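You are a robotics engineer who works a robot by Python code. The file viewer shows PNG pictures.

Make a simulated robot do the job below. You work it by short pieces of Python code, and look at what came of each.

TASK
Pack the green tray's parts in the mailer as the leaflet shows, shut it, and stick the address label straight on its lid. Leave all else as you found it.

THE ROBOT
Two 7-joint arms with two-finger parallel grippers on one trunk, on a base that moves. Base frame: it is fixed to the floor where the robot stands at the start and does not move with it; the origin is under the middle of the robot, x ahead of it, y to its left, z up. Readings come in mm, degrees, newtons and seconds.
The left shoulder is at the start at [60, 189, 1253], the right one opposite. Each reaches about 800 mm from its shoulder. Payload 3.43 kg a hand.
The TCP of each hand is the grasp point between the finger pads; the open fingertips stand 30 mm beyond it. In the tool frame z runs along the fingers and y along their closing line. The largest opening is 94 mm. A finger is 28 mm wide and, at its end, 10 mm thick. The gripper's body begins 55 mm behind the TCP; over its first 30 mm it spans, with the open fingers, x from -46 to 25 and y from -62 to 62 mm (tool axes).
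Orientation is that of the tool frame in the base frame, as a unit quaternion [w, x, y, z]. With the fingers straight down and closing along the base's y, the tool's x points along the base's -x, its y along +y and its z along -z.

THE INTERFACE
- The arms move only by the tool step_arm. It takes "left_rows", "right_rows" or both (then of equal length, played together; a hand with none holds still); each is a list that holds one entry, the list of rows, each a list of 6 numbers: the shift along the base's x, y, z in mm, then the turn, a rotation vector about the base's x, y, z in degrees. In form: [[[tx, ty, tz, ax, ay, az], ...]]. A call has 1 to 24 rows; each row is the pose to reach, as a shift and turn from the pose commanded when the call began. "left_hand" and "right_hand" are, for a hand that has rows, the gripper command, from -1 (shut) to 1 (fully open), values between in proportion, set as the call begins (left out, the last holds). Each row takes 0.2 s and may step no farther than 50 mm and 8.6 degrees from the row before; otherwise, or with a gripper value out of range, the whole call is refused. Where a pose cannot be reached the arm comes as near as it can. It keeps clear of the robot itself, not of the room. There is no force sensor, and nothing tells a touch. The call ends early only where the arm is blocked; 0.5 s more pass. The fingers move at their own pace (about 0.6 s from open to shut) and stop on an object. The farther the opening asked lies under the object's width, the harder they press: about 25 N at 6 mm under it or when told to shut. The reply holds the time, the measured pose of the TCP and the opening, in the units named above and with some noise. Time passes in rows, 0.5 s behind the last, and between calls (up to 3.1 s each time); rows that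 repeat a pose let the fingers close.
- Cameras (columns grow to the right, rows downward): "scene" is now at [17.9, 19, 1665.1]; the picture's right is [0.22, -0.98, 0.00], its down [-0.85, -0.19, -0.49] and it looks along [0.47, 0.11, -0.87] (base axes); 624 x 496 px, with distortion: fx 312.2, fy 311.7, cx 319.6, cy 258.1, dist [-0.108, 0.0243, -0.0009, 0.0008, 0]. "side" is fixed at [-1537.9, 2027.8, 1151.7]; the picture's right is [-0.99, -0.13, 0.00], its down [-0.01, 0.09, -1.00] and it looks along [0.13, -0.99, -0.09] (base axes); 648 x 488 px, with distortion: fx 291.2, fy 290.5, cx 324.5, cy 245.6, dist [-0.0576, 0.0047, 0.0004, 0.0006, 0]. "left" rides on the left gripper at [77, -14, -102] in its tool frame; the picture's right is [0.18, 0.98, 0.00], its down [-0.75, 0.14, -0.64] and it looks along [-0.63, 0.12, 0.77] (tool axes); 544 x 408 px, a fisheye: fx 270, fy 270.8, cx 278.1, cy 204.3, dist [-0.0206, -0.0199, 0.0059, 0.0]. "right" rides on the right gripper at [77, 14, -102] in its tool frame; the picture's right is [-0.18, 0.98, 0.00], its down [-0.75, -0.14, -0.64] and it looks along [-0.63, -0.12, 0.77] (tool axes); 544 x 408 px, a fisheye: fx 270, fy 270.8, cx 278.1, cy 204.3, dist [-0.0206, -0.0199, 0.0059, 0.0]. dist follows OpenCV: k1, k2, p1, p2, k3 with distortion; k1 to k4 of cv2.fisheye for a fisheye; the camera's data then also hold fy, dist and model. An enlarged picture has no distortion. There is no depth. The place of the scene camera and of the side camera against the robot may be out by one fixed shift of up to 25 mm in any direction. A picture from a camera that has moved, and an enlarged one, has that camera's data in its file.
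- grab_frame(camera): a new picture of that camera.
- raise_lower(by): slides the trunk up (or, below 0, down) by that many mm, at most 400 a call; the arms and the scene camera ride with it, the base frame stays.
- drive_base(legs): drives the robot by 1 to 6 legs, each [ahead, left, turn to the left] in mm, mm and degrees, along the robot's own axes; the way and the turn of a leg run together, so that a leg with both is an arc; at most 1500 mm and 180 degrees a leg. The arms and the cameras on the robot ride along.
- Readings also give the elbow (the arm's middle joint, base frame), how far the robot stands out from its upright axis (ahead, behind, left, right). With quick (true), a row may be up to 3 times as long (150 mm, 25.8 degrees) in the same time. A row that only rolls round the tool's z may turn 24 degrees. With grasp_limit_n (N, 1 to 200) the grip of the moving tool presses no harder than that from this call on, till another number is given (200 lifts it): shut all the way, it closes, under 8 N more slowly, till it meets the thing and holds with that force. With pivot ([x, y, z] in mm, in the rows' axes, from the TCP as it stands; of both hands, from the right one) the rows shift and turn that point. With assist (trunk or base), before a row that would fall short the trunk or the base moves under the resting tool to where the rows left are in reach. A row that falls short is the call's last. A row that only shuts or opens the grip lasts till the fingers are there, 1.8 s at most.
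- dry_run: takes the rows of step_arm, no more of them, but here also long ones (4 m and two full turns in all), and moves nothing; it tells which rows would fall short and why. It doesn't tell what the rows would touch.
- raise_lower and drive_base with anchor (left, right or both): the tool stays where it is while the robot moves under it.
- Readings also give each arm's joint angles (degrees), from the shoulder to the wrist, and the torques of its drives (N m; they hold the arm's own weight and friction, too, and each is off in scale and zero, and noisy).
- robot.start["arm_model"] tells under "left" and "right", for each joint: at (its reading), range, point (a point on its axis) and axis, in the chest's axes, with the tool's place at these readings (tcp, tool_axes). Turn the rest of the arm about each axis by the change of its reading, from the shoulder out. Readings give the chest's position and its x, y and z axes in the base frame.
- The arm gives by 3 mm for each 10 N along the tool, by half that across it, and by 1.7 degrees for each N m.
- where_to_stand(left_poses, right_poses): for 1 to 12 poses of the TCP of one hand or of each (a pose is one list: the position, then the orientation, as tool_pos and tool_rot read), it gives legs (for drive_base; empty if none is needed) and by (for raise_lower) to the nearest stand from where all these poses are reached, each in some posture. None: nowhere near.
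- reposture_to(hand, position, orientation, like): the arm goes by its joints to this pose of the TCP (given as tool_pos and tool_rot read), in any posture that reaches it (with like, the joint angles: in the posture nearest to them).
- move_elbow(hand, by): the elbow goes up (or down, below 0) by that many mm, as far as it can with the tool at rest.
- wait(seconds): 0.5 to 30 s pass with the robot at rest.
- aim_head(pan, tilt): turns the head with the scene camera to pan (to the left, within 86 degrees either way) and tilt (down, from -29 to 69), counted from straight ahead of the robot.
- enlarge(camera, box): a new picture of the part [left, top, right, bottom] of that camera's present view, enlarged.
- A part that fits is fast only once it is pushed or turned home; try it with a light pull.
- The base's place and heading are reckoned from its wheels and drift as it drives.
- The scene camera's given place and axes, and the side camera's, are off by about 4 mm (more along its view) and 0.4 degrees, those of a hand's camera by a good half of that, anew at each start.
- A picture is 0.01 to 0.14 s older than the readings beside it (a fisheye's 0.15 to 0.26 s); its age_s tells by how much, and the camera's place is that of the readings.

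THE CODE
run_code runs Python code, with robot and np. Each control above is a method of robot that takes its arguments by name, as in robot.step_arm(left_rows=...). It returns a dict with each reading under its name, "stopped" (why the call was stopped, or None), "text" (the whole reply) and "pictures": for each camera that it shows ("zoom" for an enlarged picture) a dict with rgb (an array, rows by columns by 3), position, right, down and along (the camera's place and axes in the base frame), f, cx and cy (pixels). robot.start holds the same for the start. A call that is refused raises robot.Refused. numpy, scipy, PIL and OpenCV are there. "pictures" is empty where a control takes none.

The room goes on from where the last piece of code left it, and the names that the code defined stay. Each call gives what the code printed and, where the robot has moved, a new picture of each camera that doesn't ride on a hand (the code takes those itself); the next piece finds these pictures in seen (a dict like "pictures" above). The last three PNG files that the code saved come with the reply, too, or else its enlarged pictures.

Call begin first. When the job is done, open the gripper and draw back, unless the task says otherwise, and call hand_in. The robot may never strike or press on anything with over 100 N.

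Request:
begin()

```text
The code runs in /workdir/runs/start0.
time: 0.0
left_tool_pos: [321.4, 370.1, 1147.7]
left_tool_rot: [0.0, 0.0, 1.0, -0.001]
left_gripper_width: 94.0
left_joint angles: [34.7, 6.9, 18.1, 115.4, 0.0, 39.5, -34.6]
left_joint torques: [0.03, -11.71, -10.64, -3.79, 0.01, 0.0, 0.03]
left_elbow: [158.2, 255.5, 1538.2]
right_tool_pos: [285.2, 28.9, 1123.1]
right_tool_rot: [-0.001, 0.0, 1.0, 0.0]
right_gripper_width: 93.6
right_joint angles: [-44.1, 10.4, 17.3, 118.6, 0.0, 33.7, 44.1]
right_joint torques: [0.92, -4.55, -8.86, -3.2, -0.17, -0.1, 0.01]
right_elbow: [154.7, -93.9, 1533.1]
trunk travel left (down, up): [-825.0, 165.0]
robot x, y, heading: [-0.3, 1.1, 0.1]
stands out: [376.0, 230.0, 432.0, 280.0]
chest position: [1.1, 1.2, 1253.4]
chest axes: [[1.0, 0.0, -0.0008], [0.0, 1.0, -0.001], [0.0008, 0.001, 1.0]]
head pan, tilt: [12.7, 60.8]
at 0 s; pictures: scene, side
```

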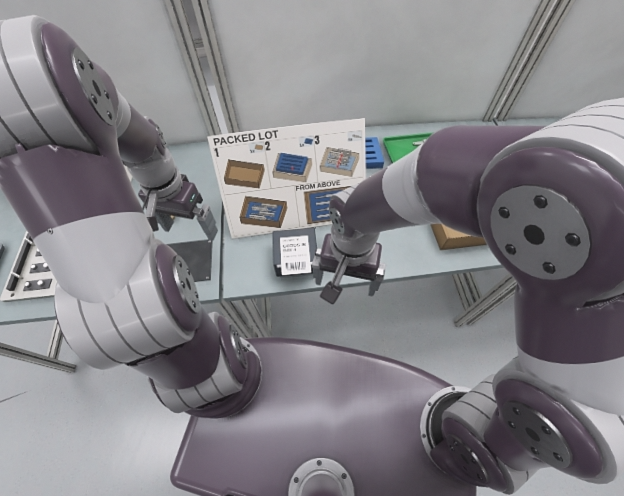

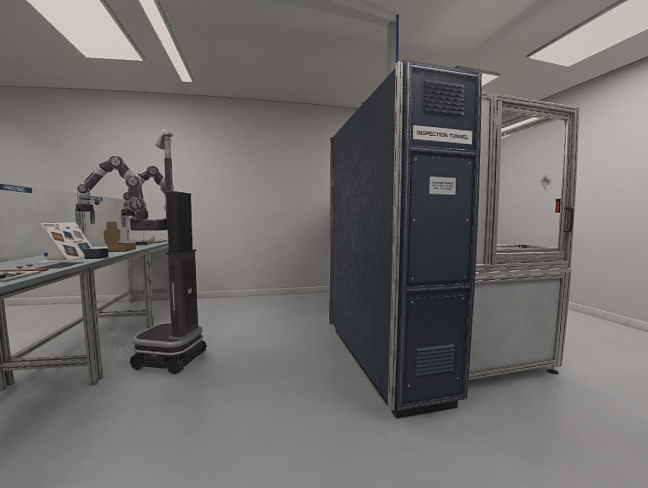

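```python
from PIL import Image
import cv2, json
print(robot.start.keys())
print(robot.start['arm_model'])
def save(p,name):
    Image.fromarray(p['rgb']).save(name)
r=robot.enlarge(camera='scene',box=[200,110,380,250]); save(r['pictures']['zoom'],'a.png')
print({k:v for k,v in r['pictures']['zoom'].items() if k!='rgb'}, r['pictures']['zoom']['rgb'].shape)
r=robot.enlarge(camera='side',box=[0,140,200,290]); save(r['pictures']['zoom'],'b.png')
r=robot.grab_frame(camera='right'); save(r['pictures']['right'],'c.png')
print({k:v for k,v in r['pictures']['right'].items() if k!='rgb'})
```

```text
dict_keys(['stopped', 'text', 'time', 'left_tool_pos', 'left_tool_rot', 'left_gripper_width', 'left_joint angles', 'left_joint torques', 'left_elbow', 'right_tool_pos', 'right_tool_rot', 'right_gripper_width', 'right_joint angles', 'right_joint torques', 'right_elbow', 'trunk travel left (down, up)', 'robot x, y, heading', 'stands out', 'chest position', 'chest axes', 'head pan, tilt', 'pictures', 'arm_model'])
{'left': {'at': [34.66, 6.94, 18.12, 115.43, -0.01, 39.5, -34.65], 'range': [[-129.0, 129.0], [-18.0, 155.0], [-26.0, 95.0], [2.0, 147.0], [-164.0, 164.0], [-115.0, 55.0], [-172.0, 172.0]], 'point': [[59.1, 187.6, -99.4], [59.0, 187.5, 0.6], [74.7, 198.3, 158.3], [155.7, 254.2, 287.5], [223.1, 300.8, 242.9], [319.4, 367.5, 101.1], [319.5, 367.6, 31.1]], 'axis': [[-0.0008, -0.001, 1.0], [-0.5686, 0.8226, 0.0004], [-0.5686, 0.8226, 0.0004], [-0.5686, 0.8226, 0.0004], [-0.5239, -0.3626, 0.7708], [-0.5685, 0.8227, 0.0005], [-0.0008, -0.0012, 1.0]], 'slides': [False, False, False, False, False, False, False], 'tcp': [319.6, 367.7, -103.9], 'tool_axes': [[-1.0, 0.0, -0.0008], [0.0, 1.0, 0.0012], [0.0008, 0.0012, -1.0]]}, 'right': {'at': [-44.07, 10.39, 17.28, 118.63, 0.0, 33.7, 44.06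], 'range': [[-129.0, 129.0], [-18.0, 155.0], [-26.0, 95.0], [2.0, 147.0], [-164.0, 164.0], [-115.0, 55.0], [-172.0, 172.0]], 'point': [[59.1, -190.0, -99.8], [59.0, -190.1, 0.2], [79.5, -170.4, 156.4], [154.4, -97.9, 281.1], [209.7, -44.4, 228.4], [283.1, 26.8, 75.5], [283.2, 26.9, 5.5]], 'axis': [[0.0008, 0.001, -1.0], [-0.6955, 0.7185, 0.0002], [-0.6955, 0.7185, 0.0002], [-0.6955, 0.7185, 0.0002], [0.3994, 0.3868, -0.8312], [-0.6956, 0.7185, 0.0002], [0.0008, 0.001, -1.0]], 'slides': [False, False, False, False, False, False, False], 'tcp': [283.3, 27.0, -129.5], 'tool_axes': [[-1.0, -0.0002, -0.0008], [-0.0002, 1.0, 0.001], [0.0008, 0.001, -1.0]]}}
{'position': array([  17.9,   19. , 1665.1]), 'right': array([ 2.195e-01, -9.756e-01,  9.000e-04]), 'down': array([-0.8523, -0.1922, -0.4864]), 'along': array([ 0.4747,  0.1061, -0.8737]), 'f': 1043.9, 'cx': 416.6, 'cy': 519.6, 'age_s': 0.039} (497, 624, 3)
{'position': array([ 208.2,   43.7, 1225.1]), 'right': array([ 1.841e-01,  9.829e-01, -9.000e-04]), 'down': array([ 0.7554, -0.141 ,  0.6399]), 'along': array([ 0.6288, -0.1185, -0.7685]), 'f': 270.0, 'cx': 278.1, 'cy': 204.3, 'fy': 270.8, 'dist': array([-0.0206, -0.0199,  0.0059,  0.    ]), 'model': 'fisheye', 'age_s': 0.186}
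at 0 s; pictures: a.png, b.png, c.png
```

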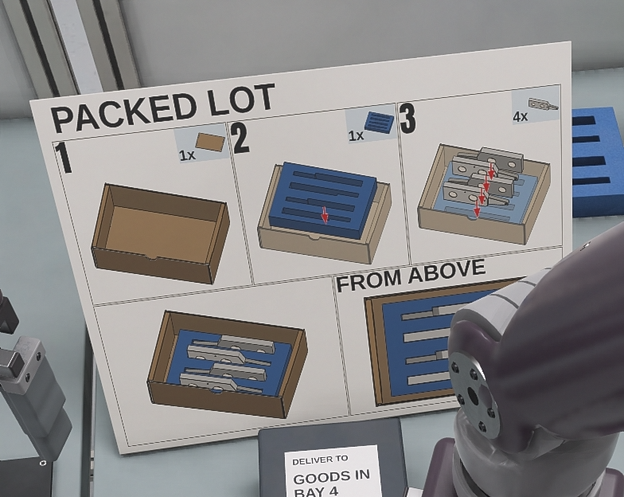

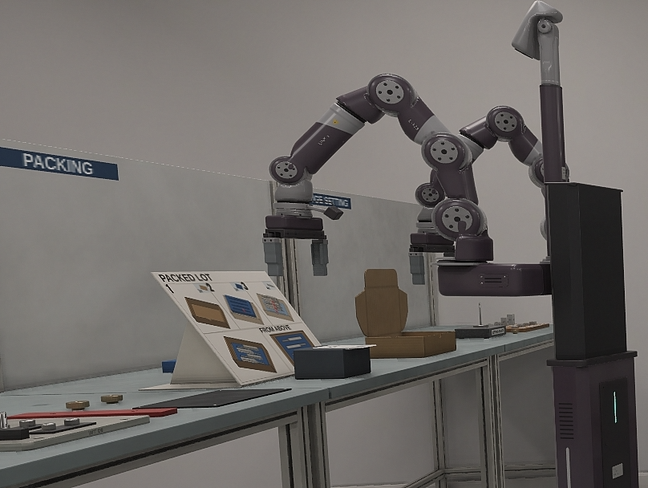

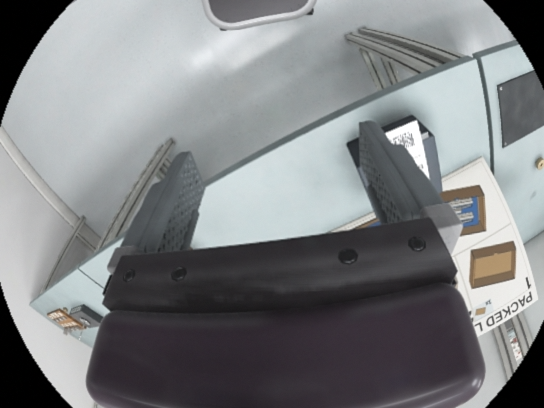

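```python
r=robot.aim_head(pan=-25,tilt=55)
print(r['text'])
r=robot.grab_frame(camera='left'); save(r['pictures']['left'],'c.png')
```

```text
time: 1.4
left_tool_pos: [321.6, 370.1, 1147.7]
left_tool_rot: [-0.001, 0.0, 1.0, -0.001]
left_gripper_width: 94.0
left_joint angles: [34.7, 7.0, 18.1, 115.4, 0.0, 39.6, -34.7]
left_joint torques: [-0.04, -11.67, -10.7, -3.82, 0.01, -0.01, 0.04]
left_elbow: [158.2, 255.5, 1538.2]
right_tool_pos: [285.3, 28.8, 1123.5]
right_tool_rot: [-0.002, 0.0, 1.0, 0.0]
right_gripper_width: 93.6
right_joint angles: [-44.1, 10.4, 17.2, 118.6, 0.0, 33.9, 44.1]
right_joint torques: [0.93, -4.74, -8.78, -3.35, -0.17, -0.11, -0.03]
right_elbow: [154.7, -93.9, 1533.1]
trunk travel left (down, up): [-825.0, 165.0]
robot x, y, heading: [-0.3, 1.1, 0.1]
stands out: [377.0, 230.0, 432.0, 280.0]
chest position: [1.1, 1.2, 1253.4]
chest axes: [[1.0, 0.0, -0.0008], [0.0, 1.0, -0.001], [0.0008, 0.001, 1.0]]
head pan, tilt: [-24.9, 55.0]
at 1 s; pictures: scene, side, c.png
```

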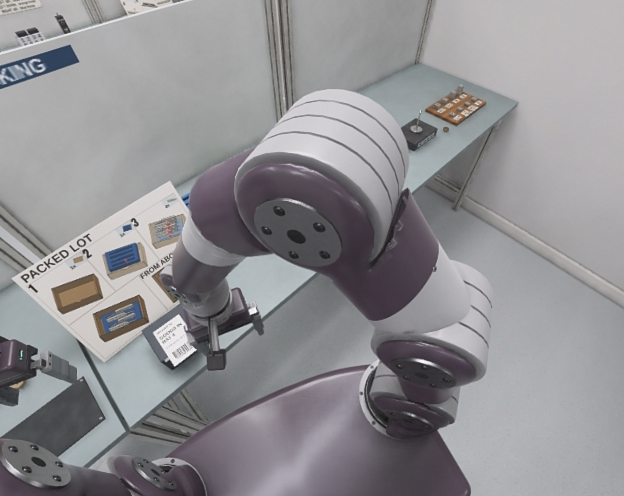

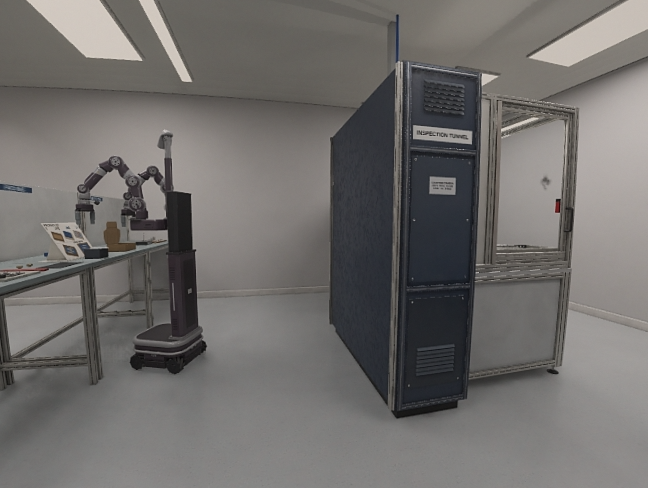

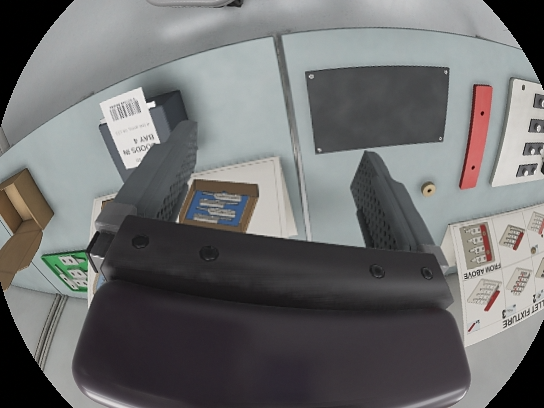

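```python
from scipy.spatial.transform import Rotation as Rot
import time
S={'r':r}
def upd(r):
    if 'left_tool_pos' in r: S['r']=r
    return r
upd(robot.wait(seconds=0.5))
def q2R(q): return Rot.from_quat([q[1],q[2],q[3],q[0]])
def R2q(R):
    x,y,z,w=R.as_quat(); return [float(w),float(x),float(y),float(z)]
def pose(h):
    r=S['r']; return np.array(r[h+'_tool_pos'],float), q2R(r[h+'_tool_rot'])
def brief(r=None):
    r=r or S['r']
    for h in('left','right'):
        R=q2R(r[h+'_tool_rot']).as_matrix()
        print(h,np.round(r[h+'_tool_pos'],1),'z',np.round(R[:,2],3),'y',np.round(R[:,1],3),'w',r[h+'_gripper_width'],'J',r[h+'_joint angles'])
    print('stopped',r.get('stopped'),'t',r['time'],'base',r['robot x, y, heading'],'chest',r['chest position'])
def ray(p,u,v):
    f=p['f'];fy=p.get('fy',f)
    K=np.array([[f,0,p['cx']],[0,fy,p['cy']],[0,0,1.]])
    pt=np.array([[[u,v]]],float)
    if p.get('model')=='fisheye':
        n=cv2.fisheye.undistortPoints(pt,K,np.array(p['dist'],float))[0,0]
    elif p.get('dist') is not None:
        n=cv2.undistortPoints(pt,K,np.array(p['dist'],float))[0,0]
    else: n=np.array([(u-p['cx'])/f,(v-p['cy'])/fy])
    d=n[0]*np.array(p['right'])+n[1]*np.array(p['down'])+np.array(p['along'])
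    return np.array(p['position'],float),d/np.linalg.norm(d)
def onz(p,u,v,z):
    o,d=ray(p,u,v); return o+d*(z-o[2])/d[2]
def proj(p,X):
    X=np.atleast_2d(np.array(X,float))-np.array(p['position'])
    c=np.stack([X@np.array(p['right']),X@np.array(p['down']),X@np.array(p['along'])],1)
    f=p['f'];fy=p.get('fy',f)
    K=np.array([[f,0,p['cx']],[0,fy,p['cy']],[0,0,1.]])
    if p.get('model')=='fisheye':
        return cv2.fisheye.projectPoints(c[None],np.zeros(3),np.zeros(3),K,np.array(p['dist'],float))[0][0]
    d=np.array(p['dist'],float) if p.get('dist') is not None else np.zeros(5)
    return cv2.projectPoints(c,np.zeros(3),np.zeros(3),K,d)[0][:,0]
def tri(*obs):
    A=np.zeros((3,3));b=np.zeros(3);rs=[]
    for p,u,v in obs:
        o,d=ray(p,u,v);M=np.eye(3)-np.outer(d,d);A+=M;b+=M@o;rs.append((o,M))
    X=np.linalg.solve(A,b)
    return np.round(X,1),[round(float(np.linalg.norm(M@(X-o))),1) for o,M in rs]
CMD={h:pose(h) for h in('left','right')}
def rows_to(h,P,R,step=30,astep=6,start=None):
    p0,R0=start or CMD[h]
    d=np.array(P,float)-p0; rv=(R*R0.inv()).as_rotvec(degrees=True)
    n=max(1,int(np.ceil(max(np.linalg.norm(d)/step,np.linalg.norm(rv)/astep))))
    return d,rv,n
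def move(h,P=None,R=None,g=None,step=30,astep=6,hold=0,quiet=False,**kw):
    p0,R0=CMD[h]
    P=p0 if P is None else np.array(P,float); R=R0 if R is None else R
    d,rv,n=rows_to(h,P,R,step,astep)
    k=0
    while k<n:
        m=min(24-hold,n-k)
        rows=[[float(x) for x in np.r_[d*i/n,rv*i/n]] for i in range(1,m+1)]
        if k+m==n: rows+= [rows[-1]]*hold
        a={h+'_rows':[rows]}
        if g is not None: a[h+'_hand']=g
        r=upd(robot.step_arm(**a,**kw))
        k+=m
        CMD[h]=(p0+d*k/n,Rot.from_rotvec(rv*k/n,degrees=True)*R0)
        if r['stopped']:
            print('STOPPED',r['stopped']); print(r['text']); CMD[h]=pose(h); break
    pm,Rm=pose(h)
    if not quiet: print(h,'at',np.round(pm,1),'err',np.round(pm-P,1),np.round((Rm*R.inv()).as_rotvec(degrees=True),1),'w',r[h+'_gripper_width'])
    return r
DOWN=q2R([0,0,1,0])
def Rz(a): return Rot.from_euler('z',a,degrees=True)
def Ry(a): return Rot.from_euler('y',a,degrees=True)
def Rx(a): return Rot.from_euler('x',a,degrees=True)
move('right',[330,-150,1230],DOWN,step=40)
move('right',[280,-420,1230],DOWN,step=40)
move('right',[120,-560,1230],DOWN,step=40)
r=upd(robot.aim_head(pan=-20,tilt=55)); brief()
```

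```text
right at [ 330.4 -149.4 1227.4] err [ 0.4  0.6 -2.6] [ 0.2 -0.1  0. ] w 93.6
right at [ 277.1 -420.1 1229. ] err [-2.9 -0.1 -1. ] [ 0.2 -0.2  0. ] w 93.6
right at [ 163.8 -522.9 1228.1] err [43.8 37.1 -1.9] [ 0.  -0.2  0. ] w 93.6
left [ 321.3  368.5 1147.4] z [-0.002  0.    -1.   ] y [0. 1. 0.] w 94.0 J [34.7, 6.8, 19.6, 114.8, 0.0, 38.8, -34.7]
right [ 163.8 -522.9 1228.2] z [ 0.004  0.    -1.   ] y [0. 1. 0.] w 93.6 J [73.0, 9.0, 8.0, 107.0, 0.2, 55.9, -73.1]
stopped None t 8.8 base [-0.3, 1.1, 0.1] chest [-0.8, 0.2, 1258.3]
at 9 s; pictures: scene, side
```

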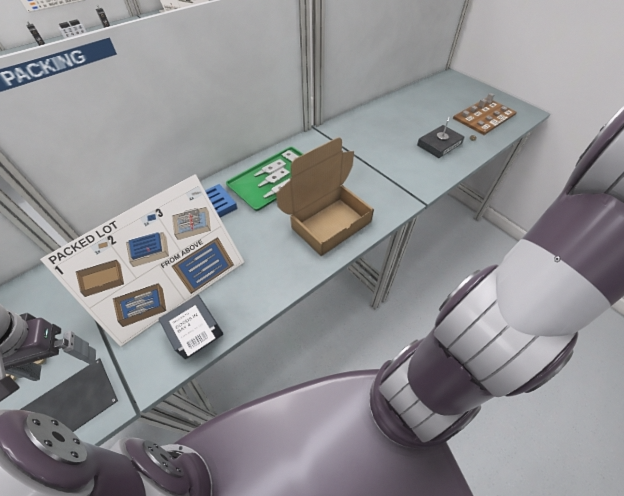

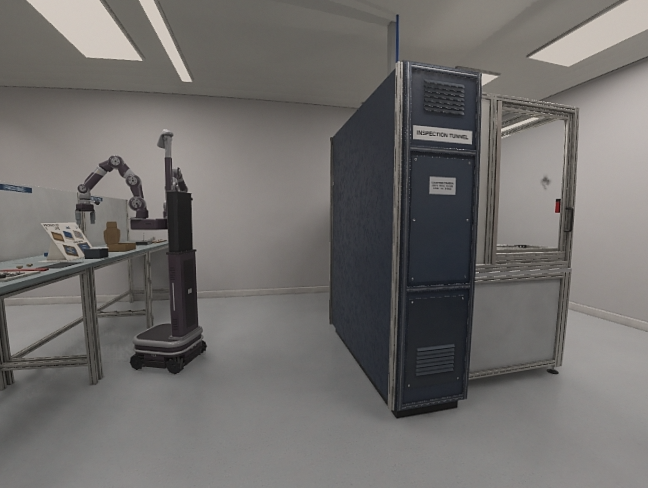

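```python
print(S['r']['text'])
CMD['right']=pose('right')
Z={}
def zoom(cam,box,name):
    r=robot.enlarge(camera=cam,box=[float(b) for b in box]); p=r['pictures']['zoom']; save(p,name+'.png'); Z[name]=p; return p
zoom('scene',[100,215,250,335],'a')
zoom('scene',[190,130,320,235],'b')
zoom('scene',[260,130,400,265],'c')
sc0=seen['scene']
```

```text
time: 8.8
left_tool_pos: [321.3, 368.5, 1147.4]
left_tool_rot: [-0.001, 0.0, 1.0, 0.0]
left_gripper_width: 94.0
left_joint angles: [34.7, 6.8, 19.6, 114.8, 0.0, 38.8, -34.7]
left_joint torques: [-0.07, -11.88, -10.69, -3.86, 0.0, 0.0, 0.04]
left_elbow: [158.6, 254.3, 1541.4]
right_tool_pos: [163.8, -522.9, 1228.2]
right_tool_rot: [0.002, 0.0, 1.0, 0.0]
right_gripper_width: 93.6
right_joint angles: [73.0, 9.0, 8.0, 107.0, 0.2, 55.9, -73.1]
right_joint torques: [0.84, -4.46, -9.1, -4.18, -0.16, -0.09, -0.01]
right_elbow: [90.3, -289.5, 1557.2]
trunk travel left (down, up): [-830.0, 160.0]
robot x, y, heading: [-0.3, 1.1, 0.1]
stands out: [376.0, 230.0, 431.0, 584.0]
chest position: [-0.8, 0.2, 1258.3]
chest axes: [[1.0, 0.0, -0.0004], [0.0, 1.0, 0.0004], [0.0004, -0.0004, 1.0]]
head pan, tilt: [-20.0, 55.0]
at 9 s; pictures: a.png, b.png, c.png
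```

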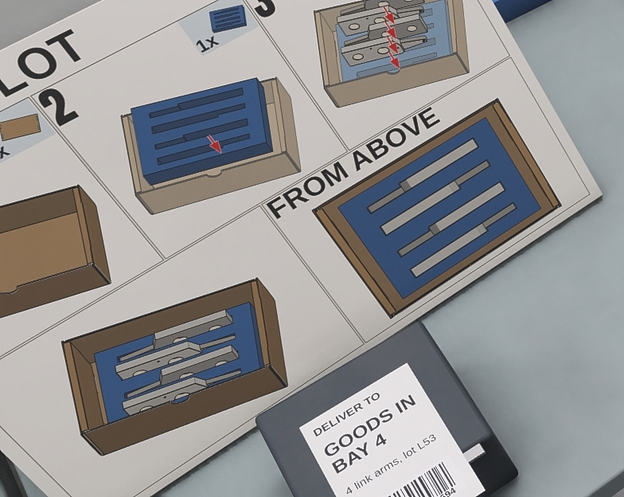

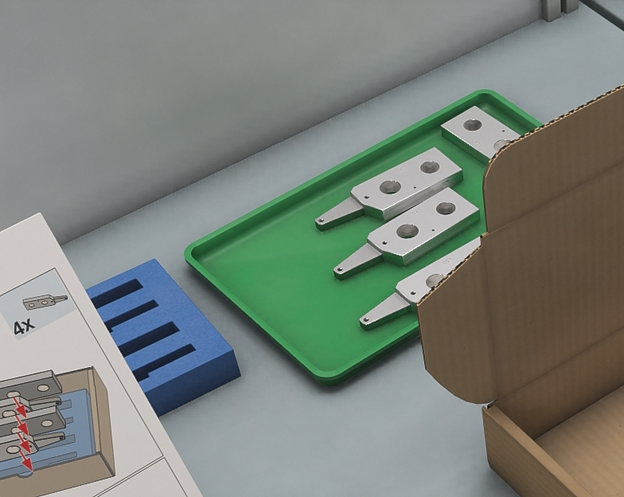

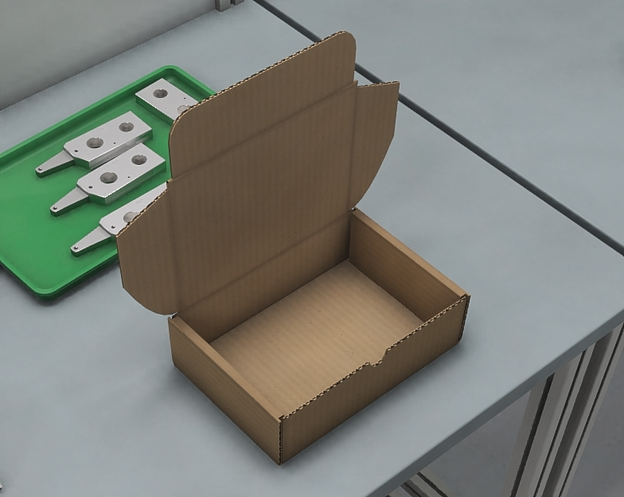

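```python
zoom('scene',[165,230,235,298],'a')
zoom('scene',[105,275,175,330],'b')
zoom('scene',[150,180,225,245],'c')
```

```text
at 9 s; pictures: a.png, b.png, c.png
```

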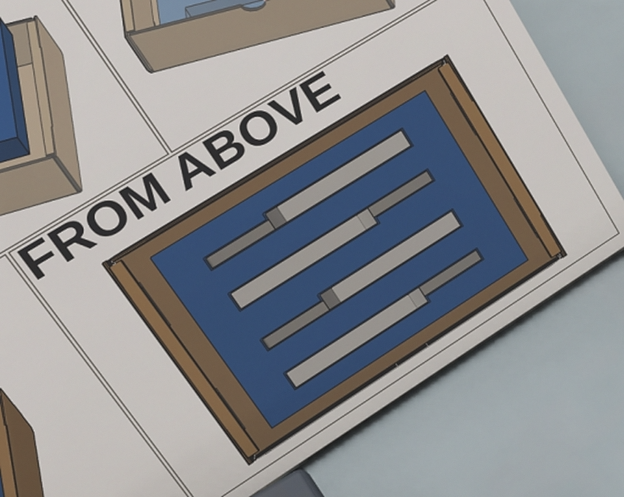

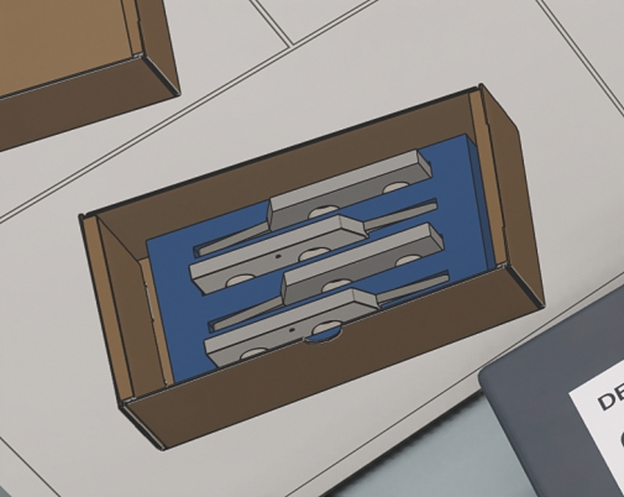

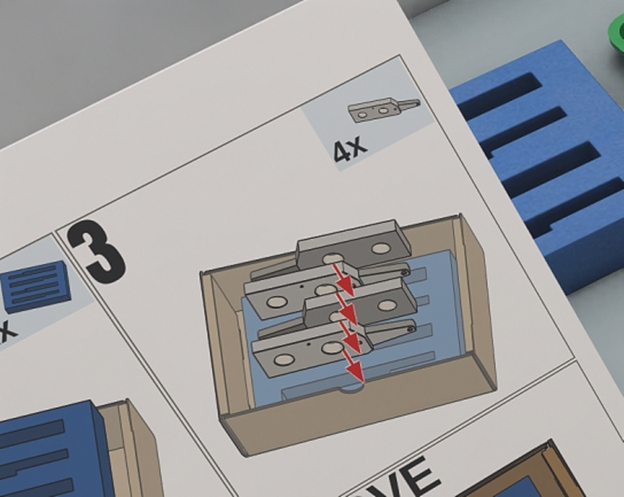

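```python
mb0=zoom('scene',[260,130,400,265],'mb0')
tr0=zoom('scene',[190,130,320,235],'tr0')
for z in (880,900,920):
    print(z,[np.round(onz(mb0,u,v,z)) for u,v in [(281,463),(461,339),(174,363)]], [np.round(onz(tr0,u,v,z)) for u,v in [(241,376),(325,388)]], np.round(onz(mb0,500,405,z)))
r=upd(robot.drive_base(legs=[[0,-350,0]]))
r=upd(robot.aim_head(pan=0,tilt=55)); brief()
```

```text
880 [array([ 554., -230.,  880.]), array([ 631., -440.,  880.]), array([ 695., -176.,  880.])] [array([847., -21., 880.]), array([812., -79., 880.])] [ 546. -439.  880.]
900 [array([ 540., -225.,  900.]), array([ 615., -430.,  900.]), array([ 678., -172.,  900.])] [array([827., -21., 900.]), array([793., -78., 900.])] [ 533. -429.  900.]
920 [array([ 527., -220.,  920.]), array([ 600., -420.,  920.]), array([ 661., -169.,  920.])] [array([806., -21., 920.]), array([773., -77., 920.])] [ 520. -419.  920.]
left [ 320.3   24.6 1148.7] z [-0.004 -0.    -1.   ] y [-0.008  1.     0.   ] w 94.0 J [34.7, 6.8, 19.6, 114.8, 0.0, 38.8, -34.7]
right [ 168.4 -867.8 1227.7] z [ 0.002  0.    -1.   ] y [-0.008  1.    -0.   ] w 93.6 J [73.0, 9.0, 8.0, 107.0, 0.2, 55.9, -73.1]
stopped None t 12.8 base [1.3, -345.3, 0.1] chest [1.8, -347.3, 1258.1]
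at 13 s; pictures: scene, side, mb0.png, tr0.png
```

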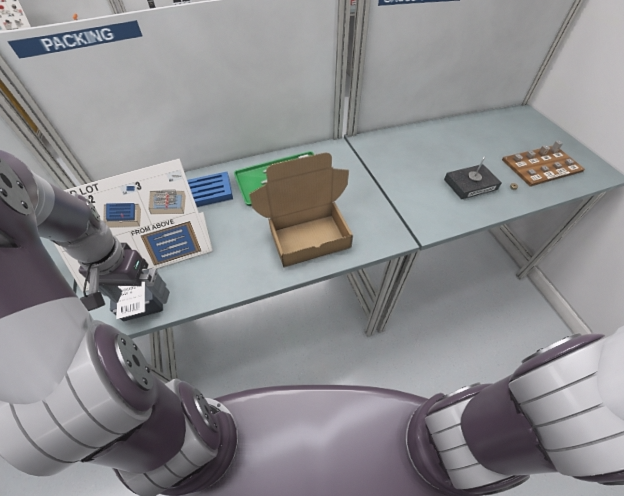

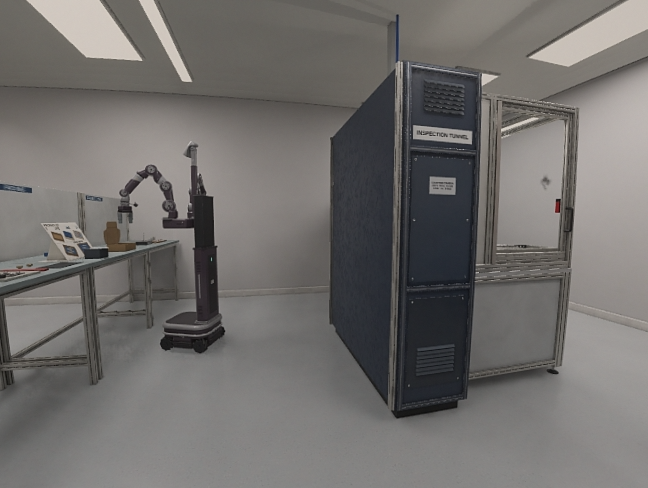

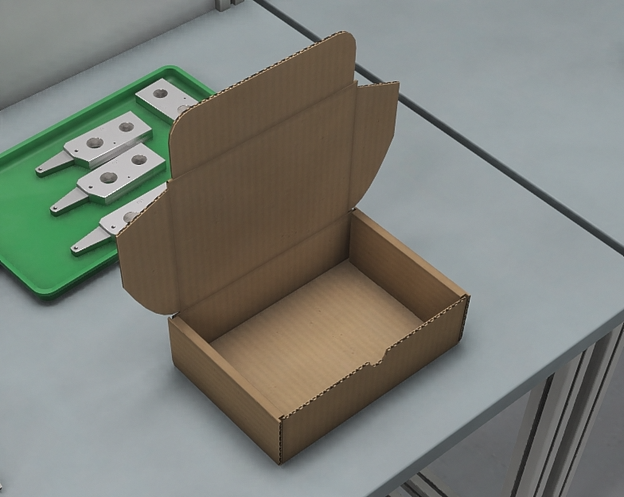

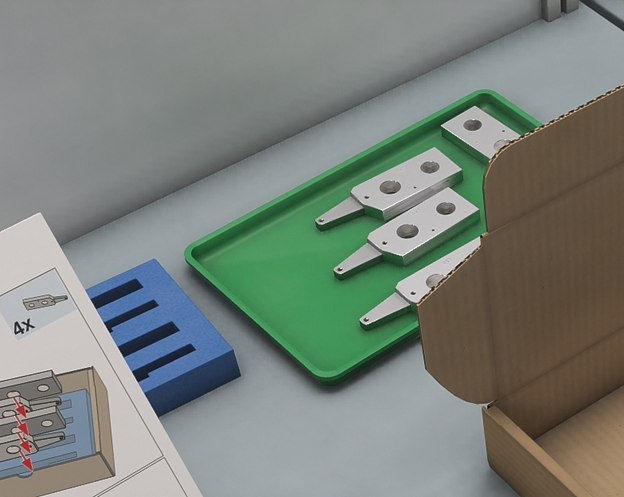

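```python
sc1=seen['scene']
mb1=zoom('scene',[235,145,385,275],'mb1')
in1=zoom('scene',[175,145,285,225],'in1')
lb1=zoom('scene',[90,255,190,335],'lb1')
```

```text
at 13 s; pictures: mb1.png, in1.png, lb1.png
```

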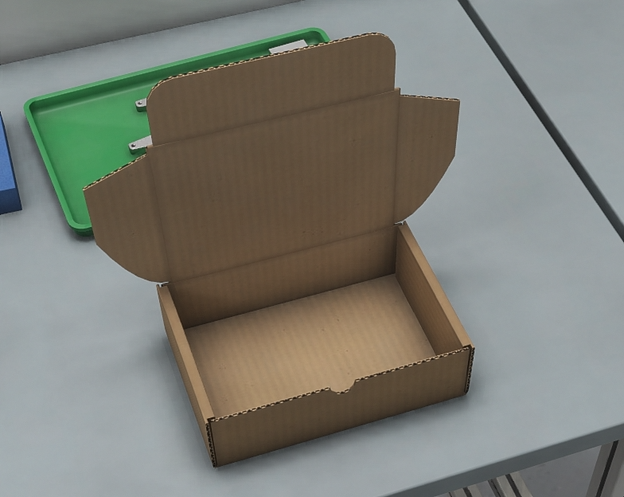

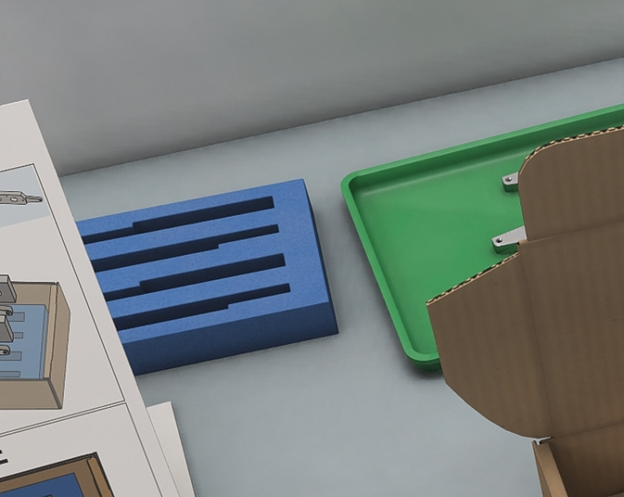

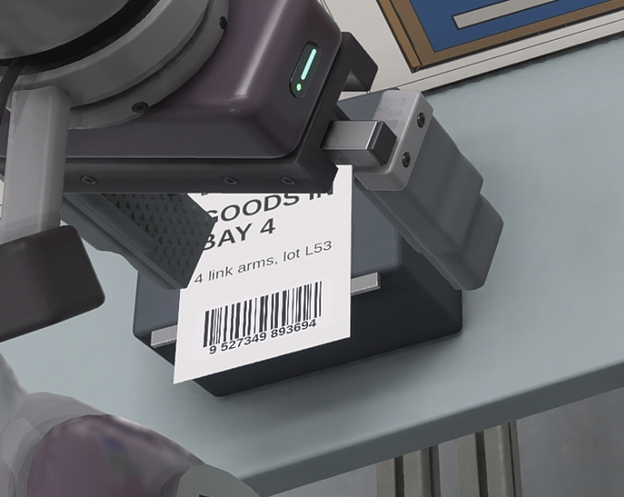

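```python
pts={'FL bottom':((281,463),(215,466)),'FR bottom':((461,339),(467,393)),'FL top':((281,419),(209,420)),'FR top':((469,296),(473,347)),
'BL top':((170,318),(158,287)),'BR top':((356,208),(404,222)),'in BR floor':((350,258),(396,273)),'lid TR':((357,82),(399,89)),'lid TL':((168,181),(148,148)),
'wingL top':((117,235),(84,189)),'wingR top':((399,83),(460,100)),'wingL 2':((123,283),(96,243)),'wingR 2':((393,133),(454,158))}
for k,(a,b) in pts.items(): print(k,tri((mb0,*a),(mb1,*b)))
for k,(a,b) in {'ins FR bottom':((241,376),(338,333)),'ins FR top':((234,350),(331,302)),'ins BR top':((155,259),(303,179)),'tongue1':((321,221),(509,181)),'tongue2':((339,270),(499,243)),'trayBL':((186,252),(343,180))}.items(): print(k,tri((tr0,*a),(in1,*b)))
```

```text
FL bottom (array([ 560.3, -232.7,  869.7]), [0.1, 0.1])
FR bottom (array([ 638. , -445.6,  869.1]), [0.6, 0.6])
FL top (array([ 563.6, -233.4,  929.8]), [0.4, 0.4])
FR top (array([ 640.8, -446. ,  926.8]), [0.6, 0.6])
BL top (array([ 705.2, -179.1,  929.2]), [0.4, 0.4])
BR top (array([ 782.2, -391.9,  929.9]), [0.4, 0.4])
in BR floor (array([ 775.8, -386.5,  870.5]), [0.2, 0.2])
lid TR (array([ 780. , -382.3, 1077.4]), [0.7, 0.7])
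lid TL (array([ 711.1, -191. , 1078.3]), [0.4, 0.4])
wingL top (array([ 691.8, -140.7, 1054.1]), [0.0, 0.0])
wingR top (array([ 800.6, -433.6, 1049.9]), [0.8, 0.8])
wingL 2 (array([ 691.8, -139.8,  998.1]), [1.8, 1.8])
wingR 2 (array([ 798.4, -432.7,  993.3]), [1.9, 1.9])
ins FR bottom (array([864.4, -20.3, 863.7]), [0.2, 0.2])
ins FR top (array([867.3, -21.1, 889.3]), [0.2, 0.2])
ins BR top (array([991. ,  19.4, 890.7]), [0.0, 0.0])
tongue1 (array([1015. , -121.6,  870.3]), [0.3, 0.3])
tongue2 (array([ 949.1, -121.6,  870.2]), [0.6, 0.6])
trayBL (array([1000. ,   -5.8,  882.8]), [0.2, 0.2])
at 13 s; pictures: none, as the robot has not moved
```

```python
TH=20.0
def B(X): return Rz(-TH).apply(np.array(X,float))
def W(U): return Rz(TH).apply(np.array(U,float))
sd=zoom('side',[90,130,270,370],'sd')
print('table edge',[np.round(B(onz(sc1,u,v,865))) for u,v in [(418,247),(140,334),(345,137),(240,161)]])
print('legs',[np.round(B(onz(sc1,u,v,0))) for u,v in [(370,334),(380,331),(525,277),(175,375)]])
for k,(a,b) in {'leaf TR':((196,175),(181,159)),'leaf BR':((244,262),(212,250))}.items():
    X,e=tri((sc0,*a),(sc1,*b)); print(k,np.round(B(X)),e)
r=upd(robot.aim_head(pan=20,tilt=69))
```

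```text
table edge [array([ 377., -848.,  865.]), array([368.,  38., 865.]), array([1028., -857.,  865.]), array([1020., -382.,  865.])]
legs [array([ 424., -822.,    0.]), array([ 421., -883.,    0.]), array([  414., -1950.,     0.]), array([553., 258.,   0.])]
leaf TR [ 744. -205. 1121.] [0.5, 0.5]
leaf BR [ 585. -207.  873.] [1.5, 1.5]
at 14 s; pictures: scene, side, sd.png
```

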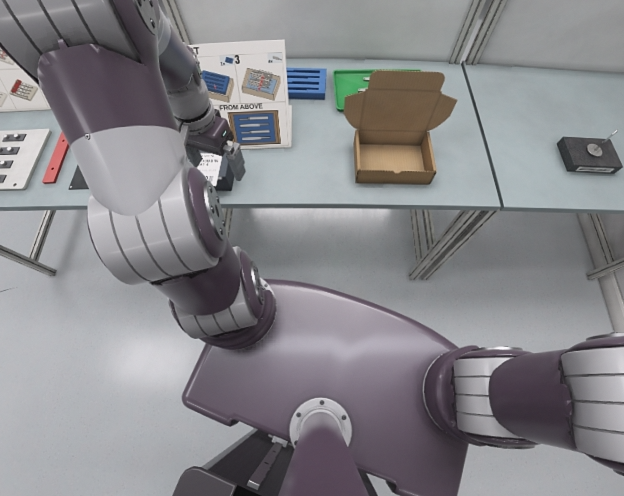

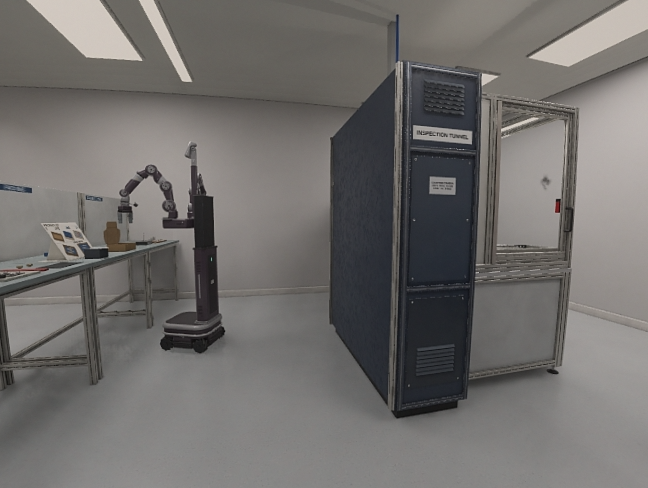

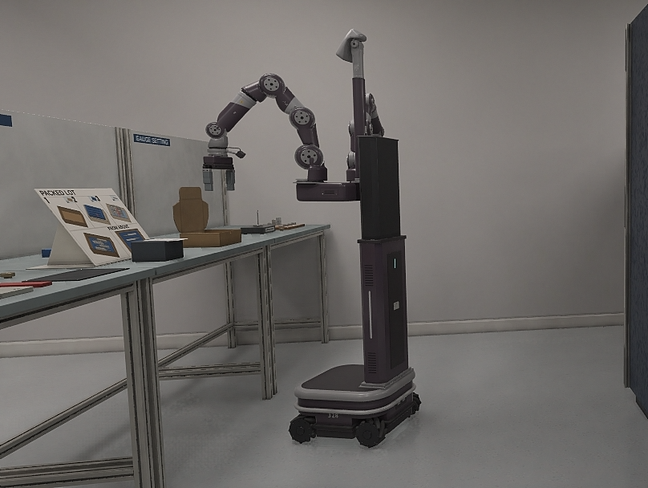

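```python
def resync():
    for h in('left','right'): CMD[h]=pose(h)
def baseB():
    x,y,a=S['r']['robot x, y, heading']; U=B([x,y,0]); return U[0],U[1],a-TH
def goto(u,v,hd=0,**kw):
    x,y,a=S['r']['robot x, y, heading']
    T=W([u,v,0]); legs=[]
    da=TH+hd-a
    if abs(da)>0.7: legs.append([0,0,float(da)]); a=TH+hd
    d=Rz(-a).apply(T-np.array([x,y,0]))
    legs.append([float(d[0]),float(d[1]),0])
    r=upd(robot.drive_base(legs=legs,**kw)); resync()
    print('base',np.round(baseB(),1),'stopped',r['stopped'],'out',r['stands out']); return r
def trunk(by,**kw):
    r=upd(robot.raise_lower(by=float(by),**kw)); resync(); print('chest',r['chest position'],r['stopped']); return r
def PB(h):
    p,R=pose(h); return B(p),Rz(-TH)*R
def CB(h):
    p,R=CMD[h]; return B(p),Rz(-TH)*R
def mv(h,U=None,R=None,**kw):
    P=None if U is None else W(U); RR=None if R is None else Rz(TH)*R
    P_=CMD[h][0] if P is None else P; R_=CMD[h][1] if RR is None else RR
    r=move(h,P,RR,quiet=True,**kw)
    pm,Rm=pose(h); e=B(pm-P_); ea=B((Rm*R_.inv()).as_rotvec(degrees=True))
    print(h,'at',np.round(B(pm),1),'err',np.round(e,1),np.round(ea,1),'w',r[h+'_gripper_width'],'J',np.round(r[h+'_joint angles']).astype(int).tolist())
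    if np.linalg.norm(e)>8 or np.linalg.norm(ea)>4:
        print('FELL SHORT:',[l for l in r['text'].split('\n') if not any(l.startswith(k) for k in ('left_','right_','time','trunk','robot','stands','chest','head'))])
        CMD[h]=pose(h); raise RuntimeError('short')
    return r
def dry(h,U,R,n=8):
    d,rv,_=rows_to(h,W(U),Rz(TH)*R)
    rows=[[float(x) for x in np.r_[d*i/n,rv*i/n]] for i in range(1,n+1)]
    r=robot.dry_run(**{h+'_rows':[rows]}); print(r['text']); return r
resync()
p,R=pose('left'); move('left',p+[-30,110,100],R)
trunk(100)
goto(80,-400)
r=upd(robot.aim_head(pan=0,tilt=55)); brief()
```

```text
left at [ 294.4  110.2 1226.9] err [  4.1 -24.4 -21.7] [ 0.  -0.1  0. ] w 94.0
chest [2.2, -347.3, 1362.0] None
base [  81.3 -403.     0. ] stopped None out [351.0, 250.0, 517.0, 585.0]
left [ 336.7  178.2 1324.7] z [-0.002 -0.    -1.   ] y [-0.341  0.94   0.   ] w 94.0 J [48.4, 11.5, 7.0, 106.5, 0.0, 55.1, -48.4]
right [ 542.4 -786.2 1328.6] z [ 0.004  0.001 -1.   ] y [-0.339  0.941 -0.001] w 93.6 J [73.0, 8.2, 10.2, 106.3, 0.2, 55.1, -73.1]
stopped None t 22.6 base [214.0, -350.9, 20.0] chest [213.8, -350.3, 1361.6]
at 23 s; pictures: scene, side
```

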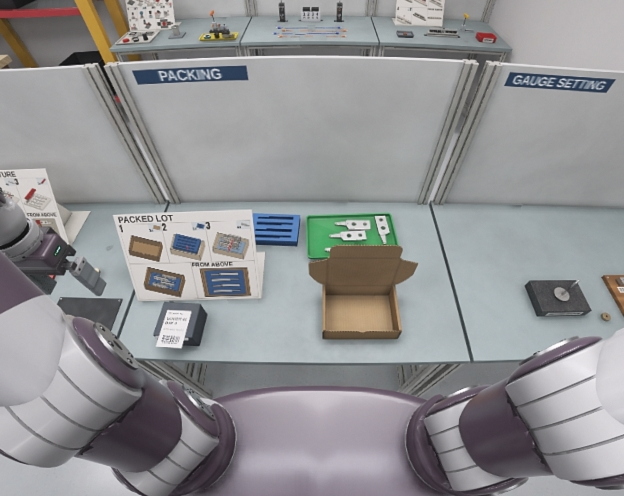

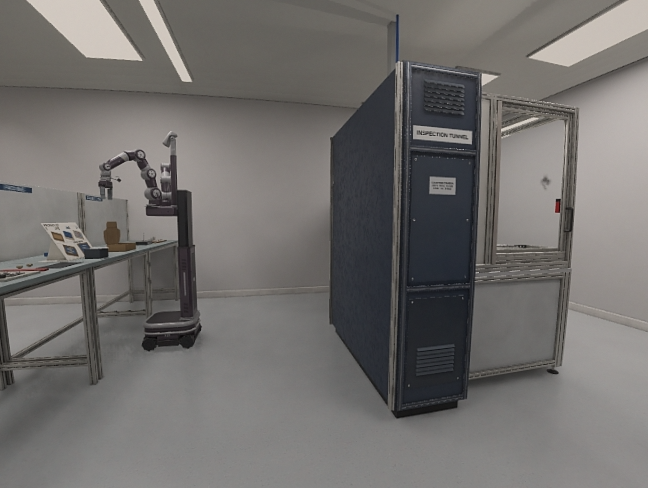

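```python
sc2=seen['scene']
mb2=zoom('scene',[295,235,430,350],'mb2')
tr2=zoom('scene',[245,190,405,270],'tr2')
lb2=zoom('scene',[140,290,220,355],'lb2')
AM=robot.start['arm_model']
def fk(h,J,full=False):
    m=AM[h]; R=Rot.identity(); t=np.zeros(3); pts=[]
    for i in range(7):
        a=np.array(m['axis'][i]);a/=np.linalg.norm(a);p=np.array(m['point'][i])
        pts.append(R.apply(p)+t)
        Ri=Rot.from_rotvec(a*np.radians(J[i]-m['at'][i]))
        t=R.apply(p-Ri.apply(p))+t; R=R*Ri
    tcp=R.apply(m['tcp'])+t; Rt=R*Rot.from_matrix(np.array(m['tool_axes']).T)
    return (tcp,Rt,np.array(pts)) if full else (tcp,Rt)
for h in('left','right'):
    t,Rt=fk(h,S['r'][h+'_joint angles']); C=np.array(S['r']['chest axes']).T
    print(C@t+S['r']['chest position'],S['r'][h+'_tool_pos'])
```

```text
[ 337.28517151  176.86054802 1326.01445508] [336.7, 178.2, 1324.7]
[ 543.58004026 -787.41843808 1327.78309139] [542.4, -786.2, 1328.6]
at 23 s; pictures: mb2.png, tr2.png, lb2.png
```

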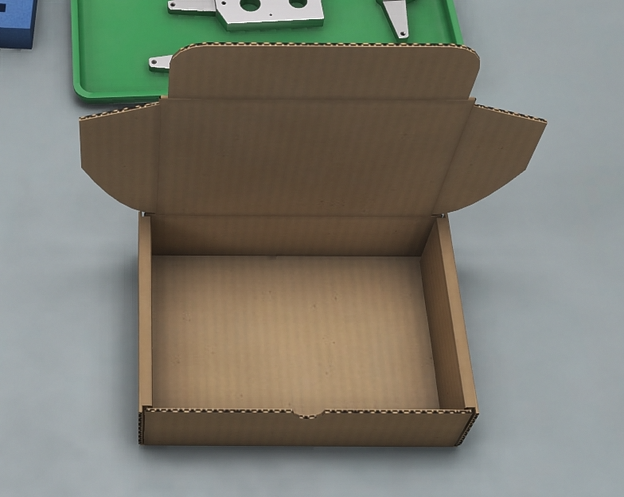

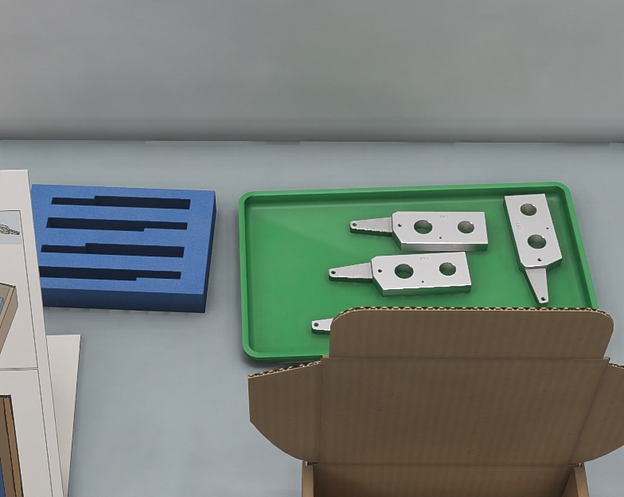

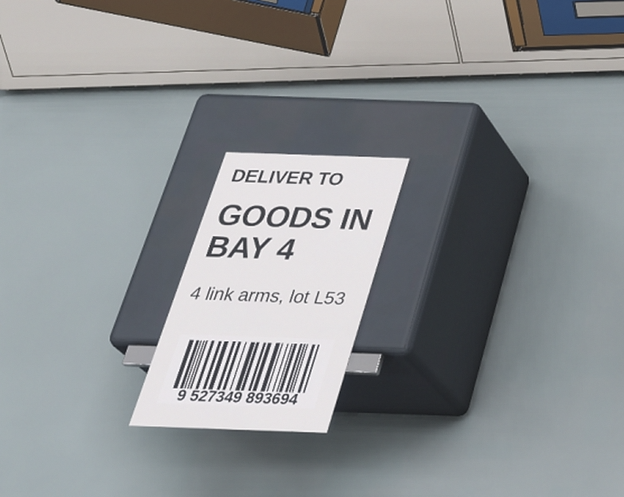

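```python
mv('right',[440,-700,1270],DOWN)
mv('right',[490,-530,1200],DOWN)
mv('right',[490,-530,1130],DOWN)
def snap(cam,name):
    r=robot.grab_frame(camera=cam); p=r['pictures'][cam]; save(p,name+'.png'); Z[name]=p; return p
robot.wait(seconds=0.5)
h1=snap('right','h1')
h1z=zoom('right',[140,0,420,210],'h1z')
```

```text
right at [ 437.8 -699.3 1270.6] err [-2.2  0.7  0.6] [-0.  -0.1 -0.2] w 93.6 J [20, 6, 17, 115, 0, 42, -20]
right at [ 488.1 -529.  1199.3] err [-1.9  1.  -0.7] [-0.2 -0.1 -0.1] w 93.6 J [-10, 18, 22, 108, 0, 33, 10]
right at [ 489.7 -529.3 1129.8] err [-0.3  0.7 -0.2] [-0.1 -0.1 -0.1] w 93.6 J [-10, 26, 27, 105, 0, 22, 10]
at 29 s; pictures: scene, side, h1.png, h1z.png
```

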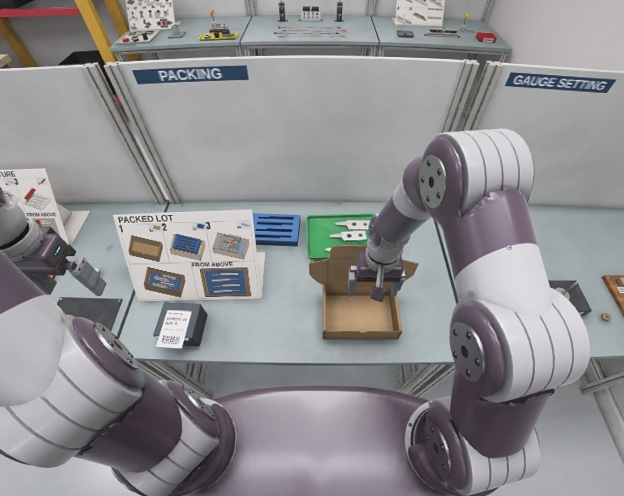

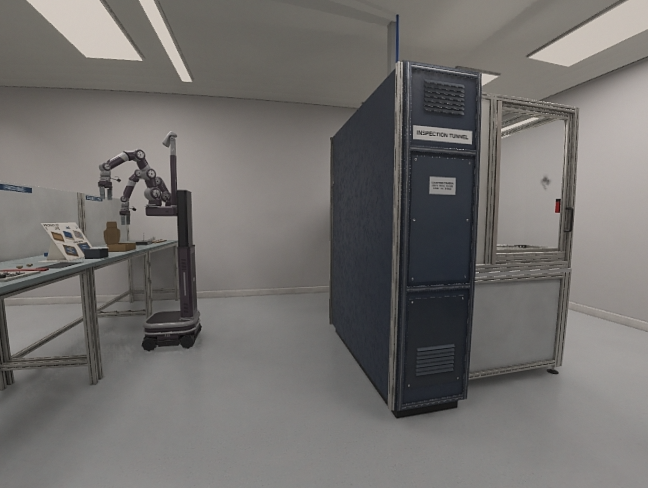

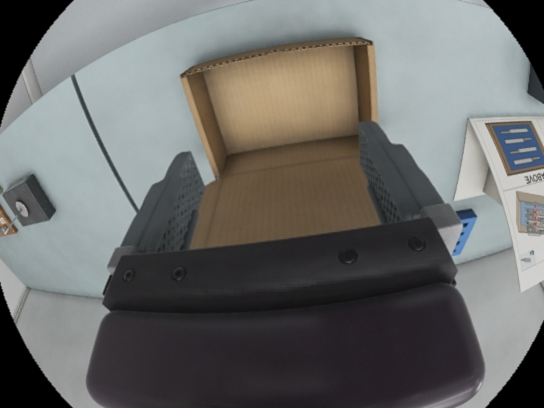

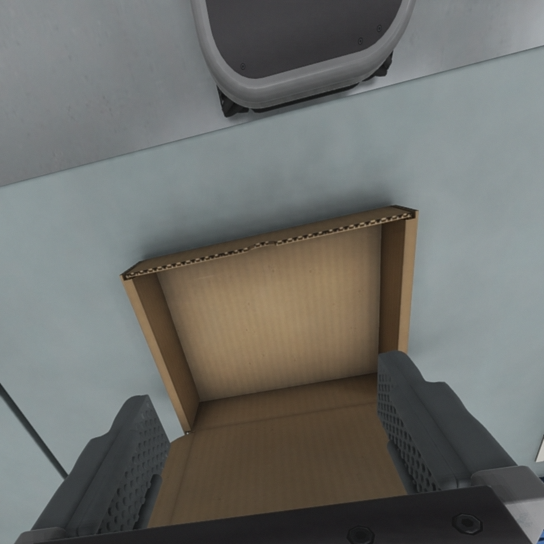

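```python
def plane_view(p,O,ex,ey,xr,yr,s=3,grid=10,name=None,marks=None,lab=2,gain=1.0):
    # image x runs xr[0]->xr[1] along ex, image y runs yr[0]->yr[1] along ey (bench frame)
    nx=int(abs(xr[1]-xr[0])*s);ny=int(abs(yr[1]-yr[0])*s)
    xs=xr[0]+np.sign(xr[1]-xr[0])*np.arange(nx)/s; ys=yr[0]+np.sign(yr[1]-yr[0])*np.arange(ny)/s
    X,Y=np.meshgrid(xs,ys)
    P=np.array(O,float)+X.reshape(-1,1)*np.array(ex,float)+Y.reshape(-1,1)*np.array(ey,float)
    uv=proj(p,W(P)).reshape(ny,nx,2).astype(np.float32)
    im=cv2.remap(p['rgb'],uv[...,0],uv[...,1],cv2.INTER_CUBIC)
    if gain!=1: im=np.clip(im.astype(float)*gain,0,255).astype(np.uint8)
    raw=im.copy()
    if grid:
        ov=im.copy()
        for g in np.arange(np.ceil(min(xr)/grid)*grid,max(xr),grid):
            x=int(round(abs(g-xr[0])*s)); cv2.line(ov,(x,0),(x,ny),(255,255,0),1)
        for g in np.arange(np.ceil(min(yr)/grid)*grid,max(yr),grid):
            y=int(round(abs(g-yr[0])*s)); cv2.line(ov,(0,y),(nx,y),(255,255,0),1)
        im=cv2.addWeighted(im,0.8,ov,0.2,0)
        for g in np.arange(np.ceil(min(xr)/grid/lab)*grid*lab,max(xr),grid*lab):
            x=int(round(abs(g-xr[0])*s)); cv2.putText(im,'%d'%g,(x-14,12),0,0.38,(255,0,0),1,cv2.LINE_AA)
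        for g in np.arange(np.ceil(min(yr)/grid/lab)*grid*lab,max(yr),grid*lab):
            y=int(round(abs(g-yr[0])*s)); cv2.putText(im,'%d'%g,(1,y+4),0,0.38,(255,0,0),1,cv2.LINE_AA)
    if marks is not None:
        for poly in marks:
            q=np.array([[abs(a-xr[0])*s,abs(b-yr[0])*s] for a,b in poly])
            cv2.polylines(im,[np.round(q*16).astype(np.int32)],True,(255,0,255),1,cv2.LINE_AA,4)
    if name: Image.fromarray(im).save(name+'.png')
    return raw if not name else im
def top(p,z,ur,vr,s=3,name='top',**kw):
    return plane_view(p,[0,0,z],[0,1,0],[1,0,0],(max(vr),min(vr)),(max(ur),min(ur)),s=s,name=name,**kw)
def onzB(p,u,v,z): return np.round(B(onz(p,u,v,z)),1)
def triB(*o):
    X,e=tri(*o); return np.round(B(X),1),e
top(h1z,928,(420,640),(-670,-380),name='t1')
top(mb2,928,(420,640),(-670,-380),name='t2')
print('floor BR',triB((h1z,200,401),(mb2,420,256)))
print('floor BL',triB((h1z,377,373),(mb2,153,256)))
print('FR top',triB((h1z,122,275),(mb2,479,413)))
print('FL top',triB((h1z,418,211),(mb2,139,412)))
print({k:v for k,v in h1z.items() if k!='rgb'})
```

```text
floor BR (array([ 627.1, -646.7,  812.6]), [0.6, 0.6])
floor BL (array([ 600.7, -423.8,  865.8]), [2.1, 2.1])
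FR top (array([ 454.1, -647.9,  902.8]), [1.3, 1.3])
FL top (array([ 450.9, -410.4,  919.1]), [1.9, 1.9])
{'position': array([ 562.6, -341.9, 1233.5]), 'right': array([-1.627e-01,  9.867e-01, -3.000e-04]), 'down': array([0.7551, 0.1247, 0.6437]), 'along': array([ 0.6352,  0.1045, -0.7653]), 'f': 348.0, 'cx': 266.7, 'cy': 466.7, 'age_s': 0.197}
at 29 s; pictures: t1.png, t2.png
```

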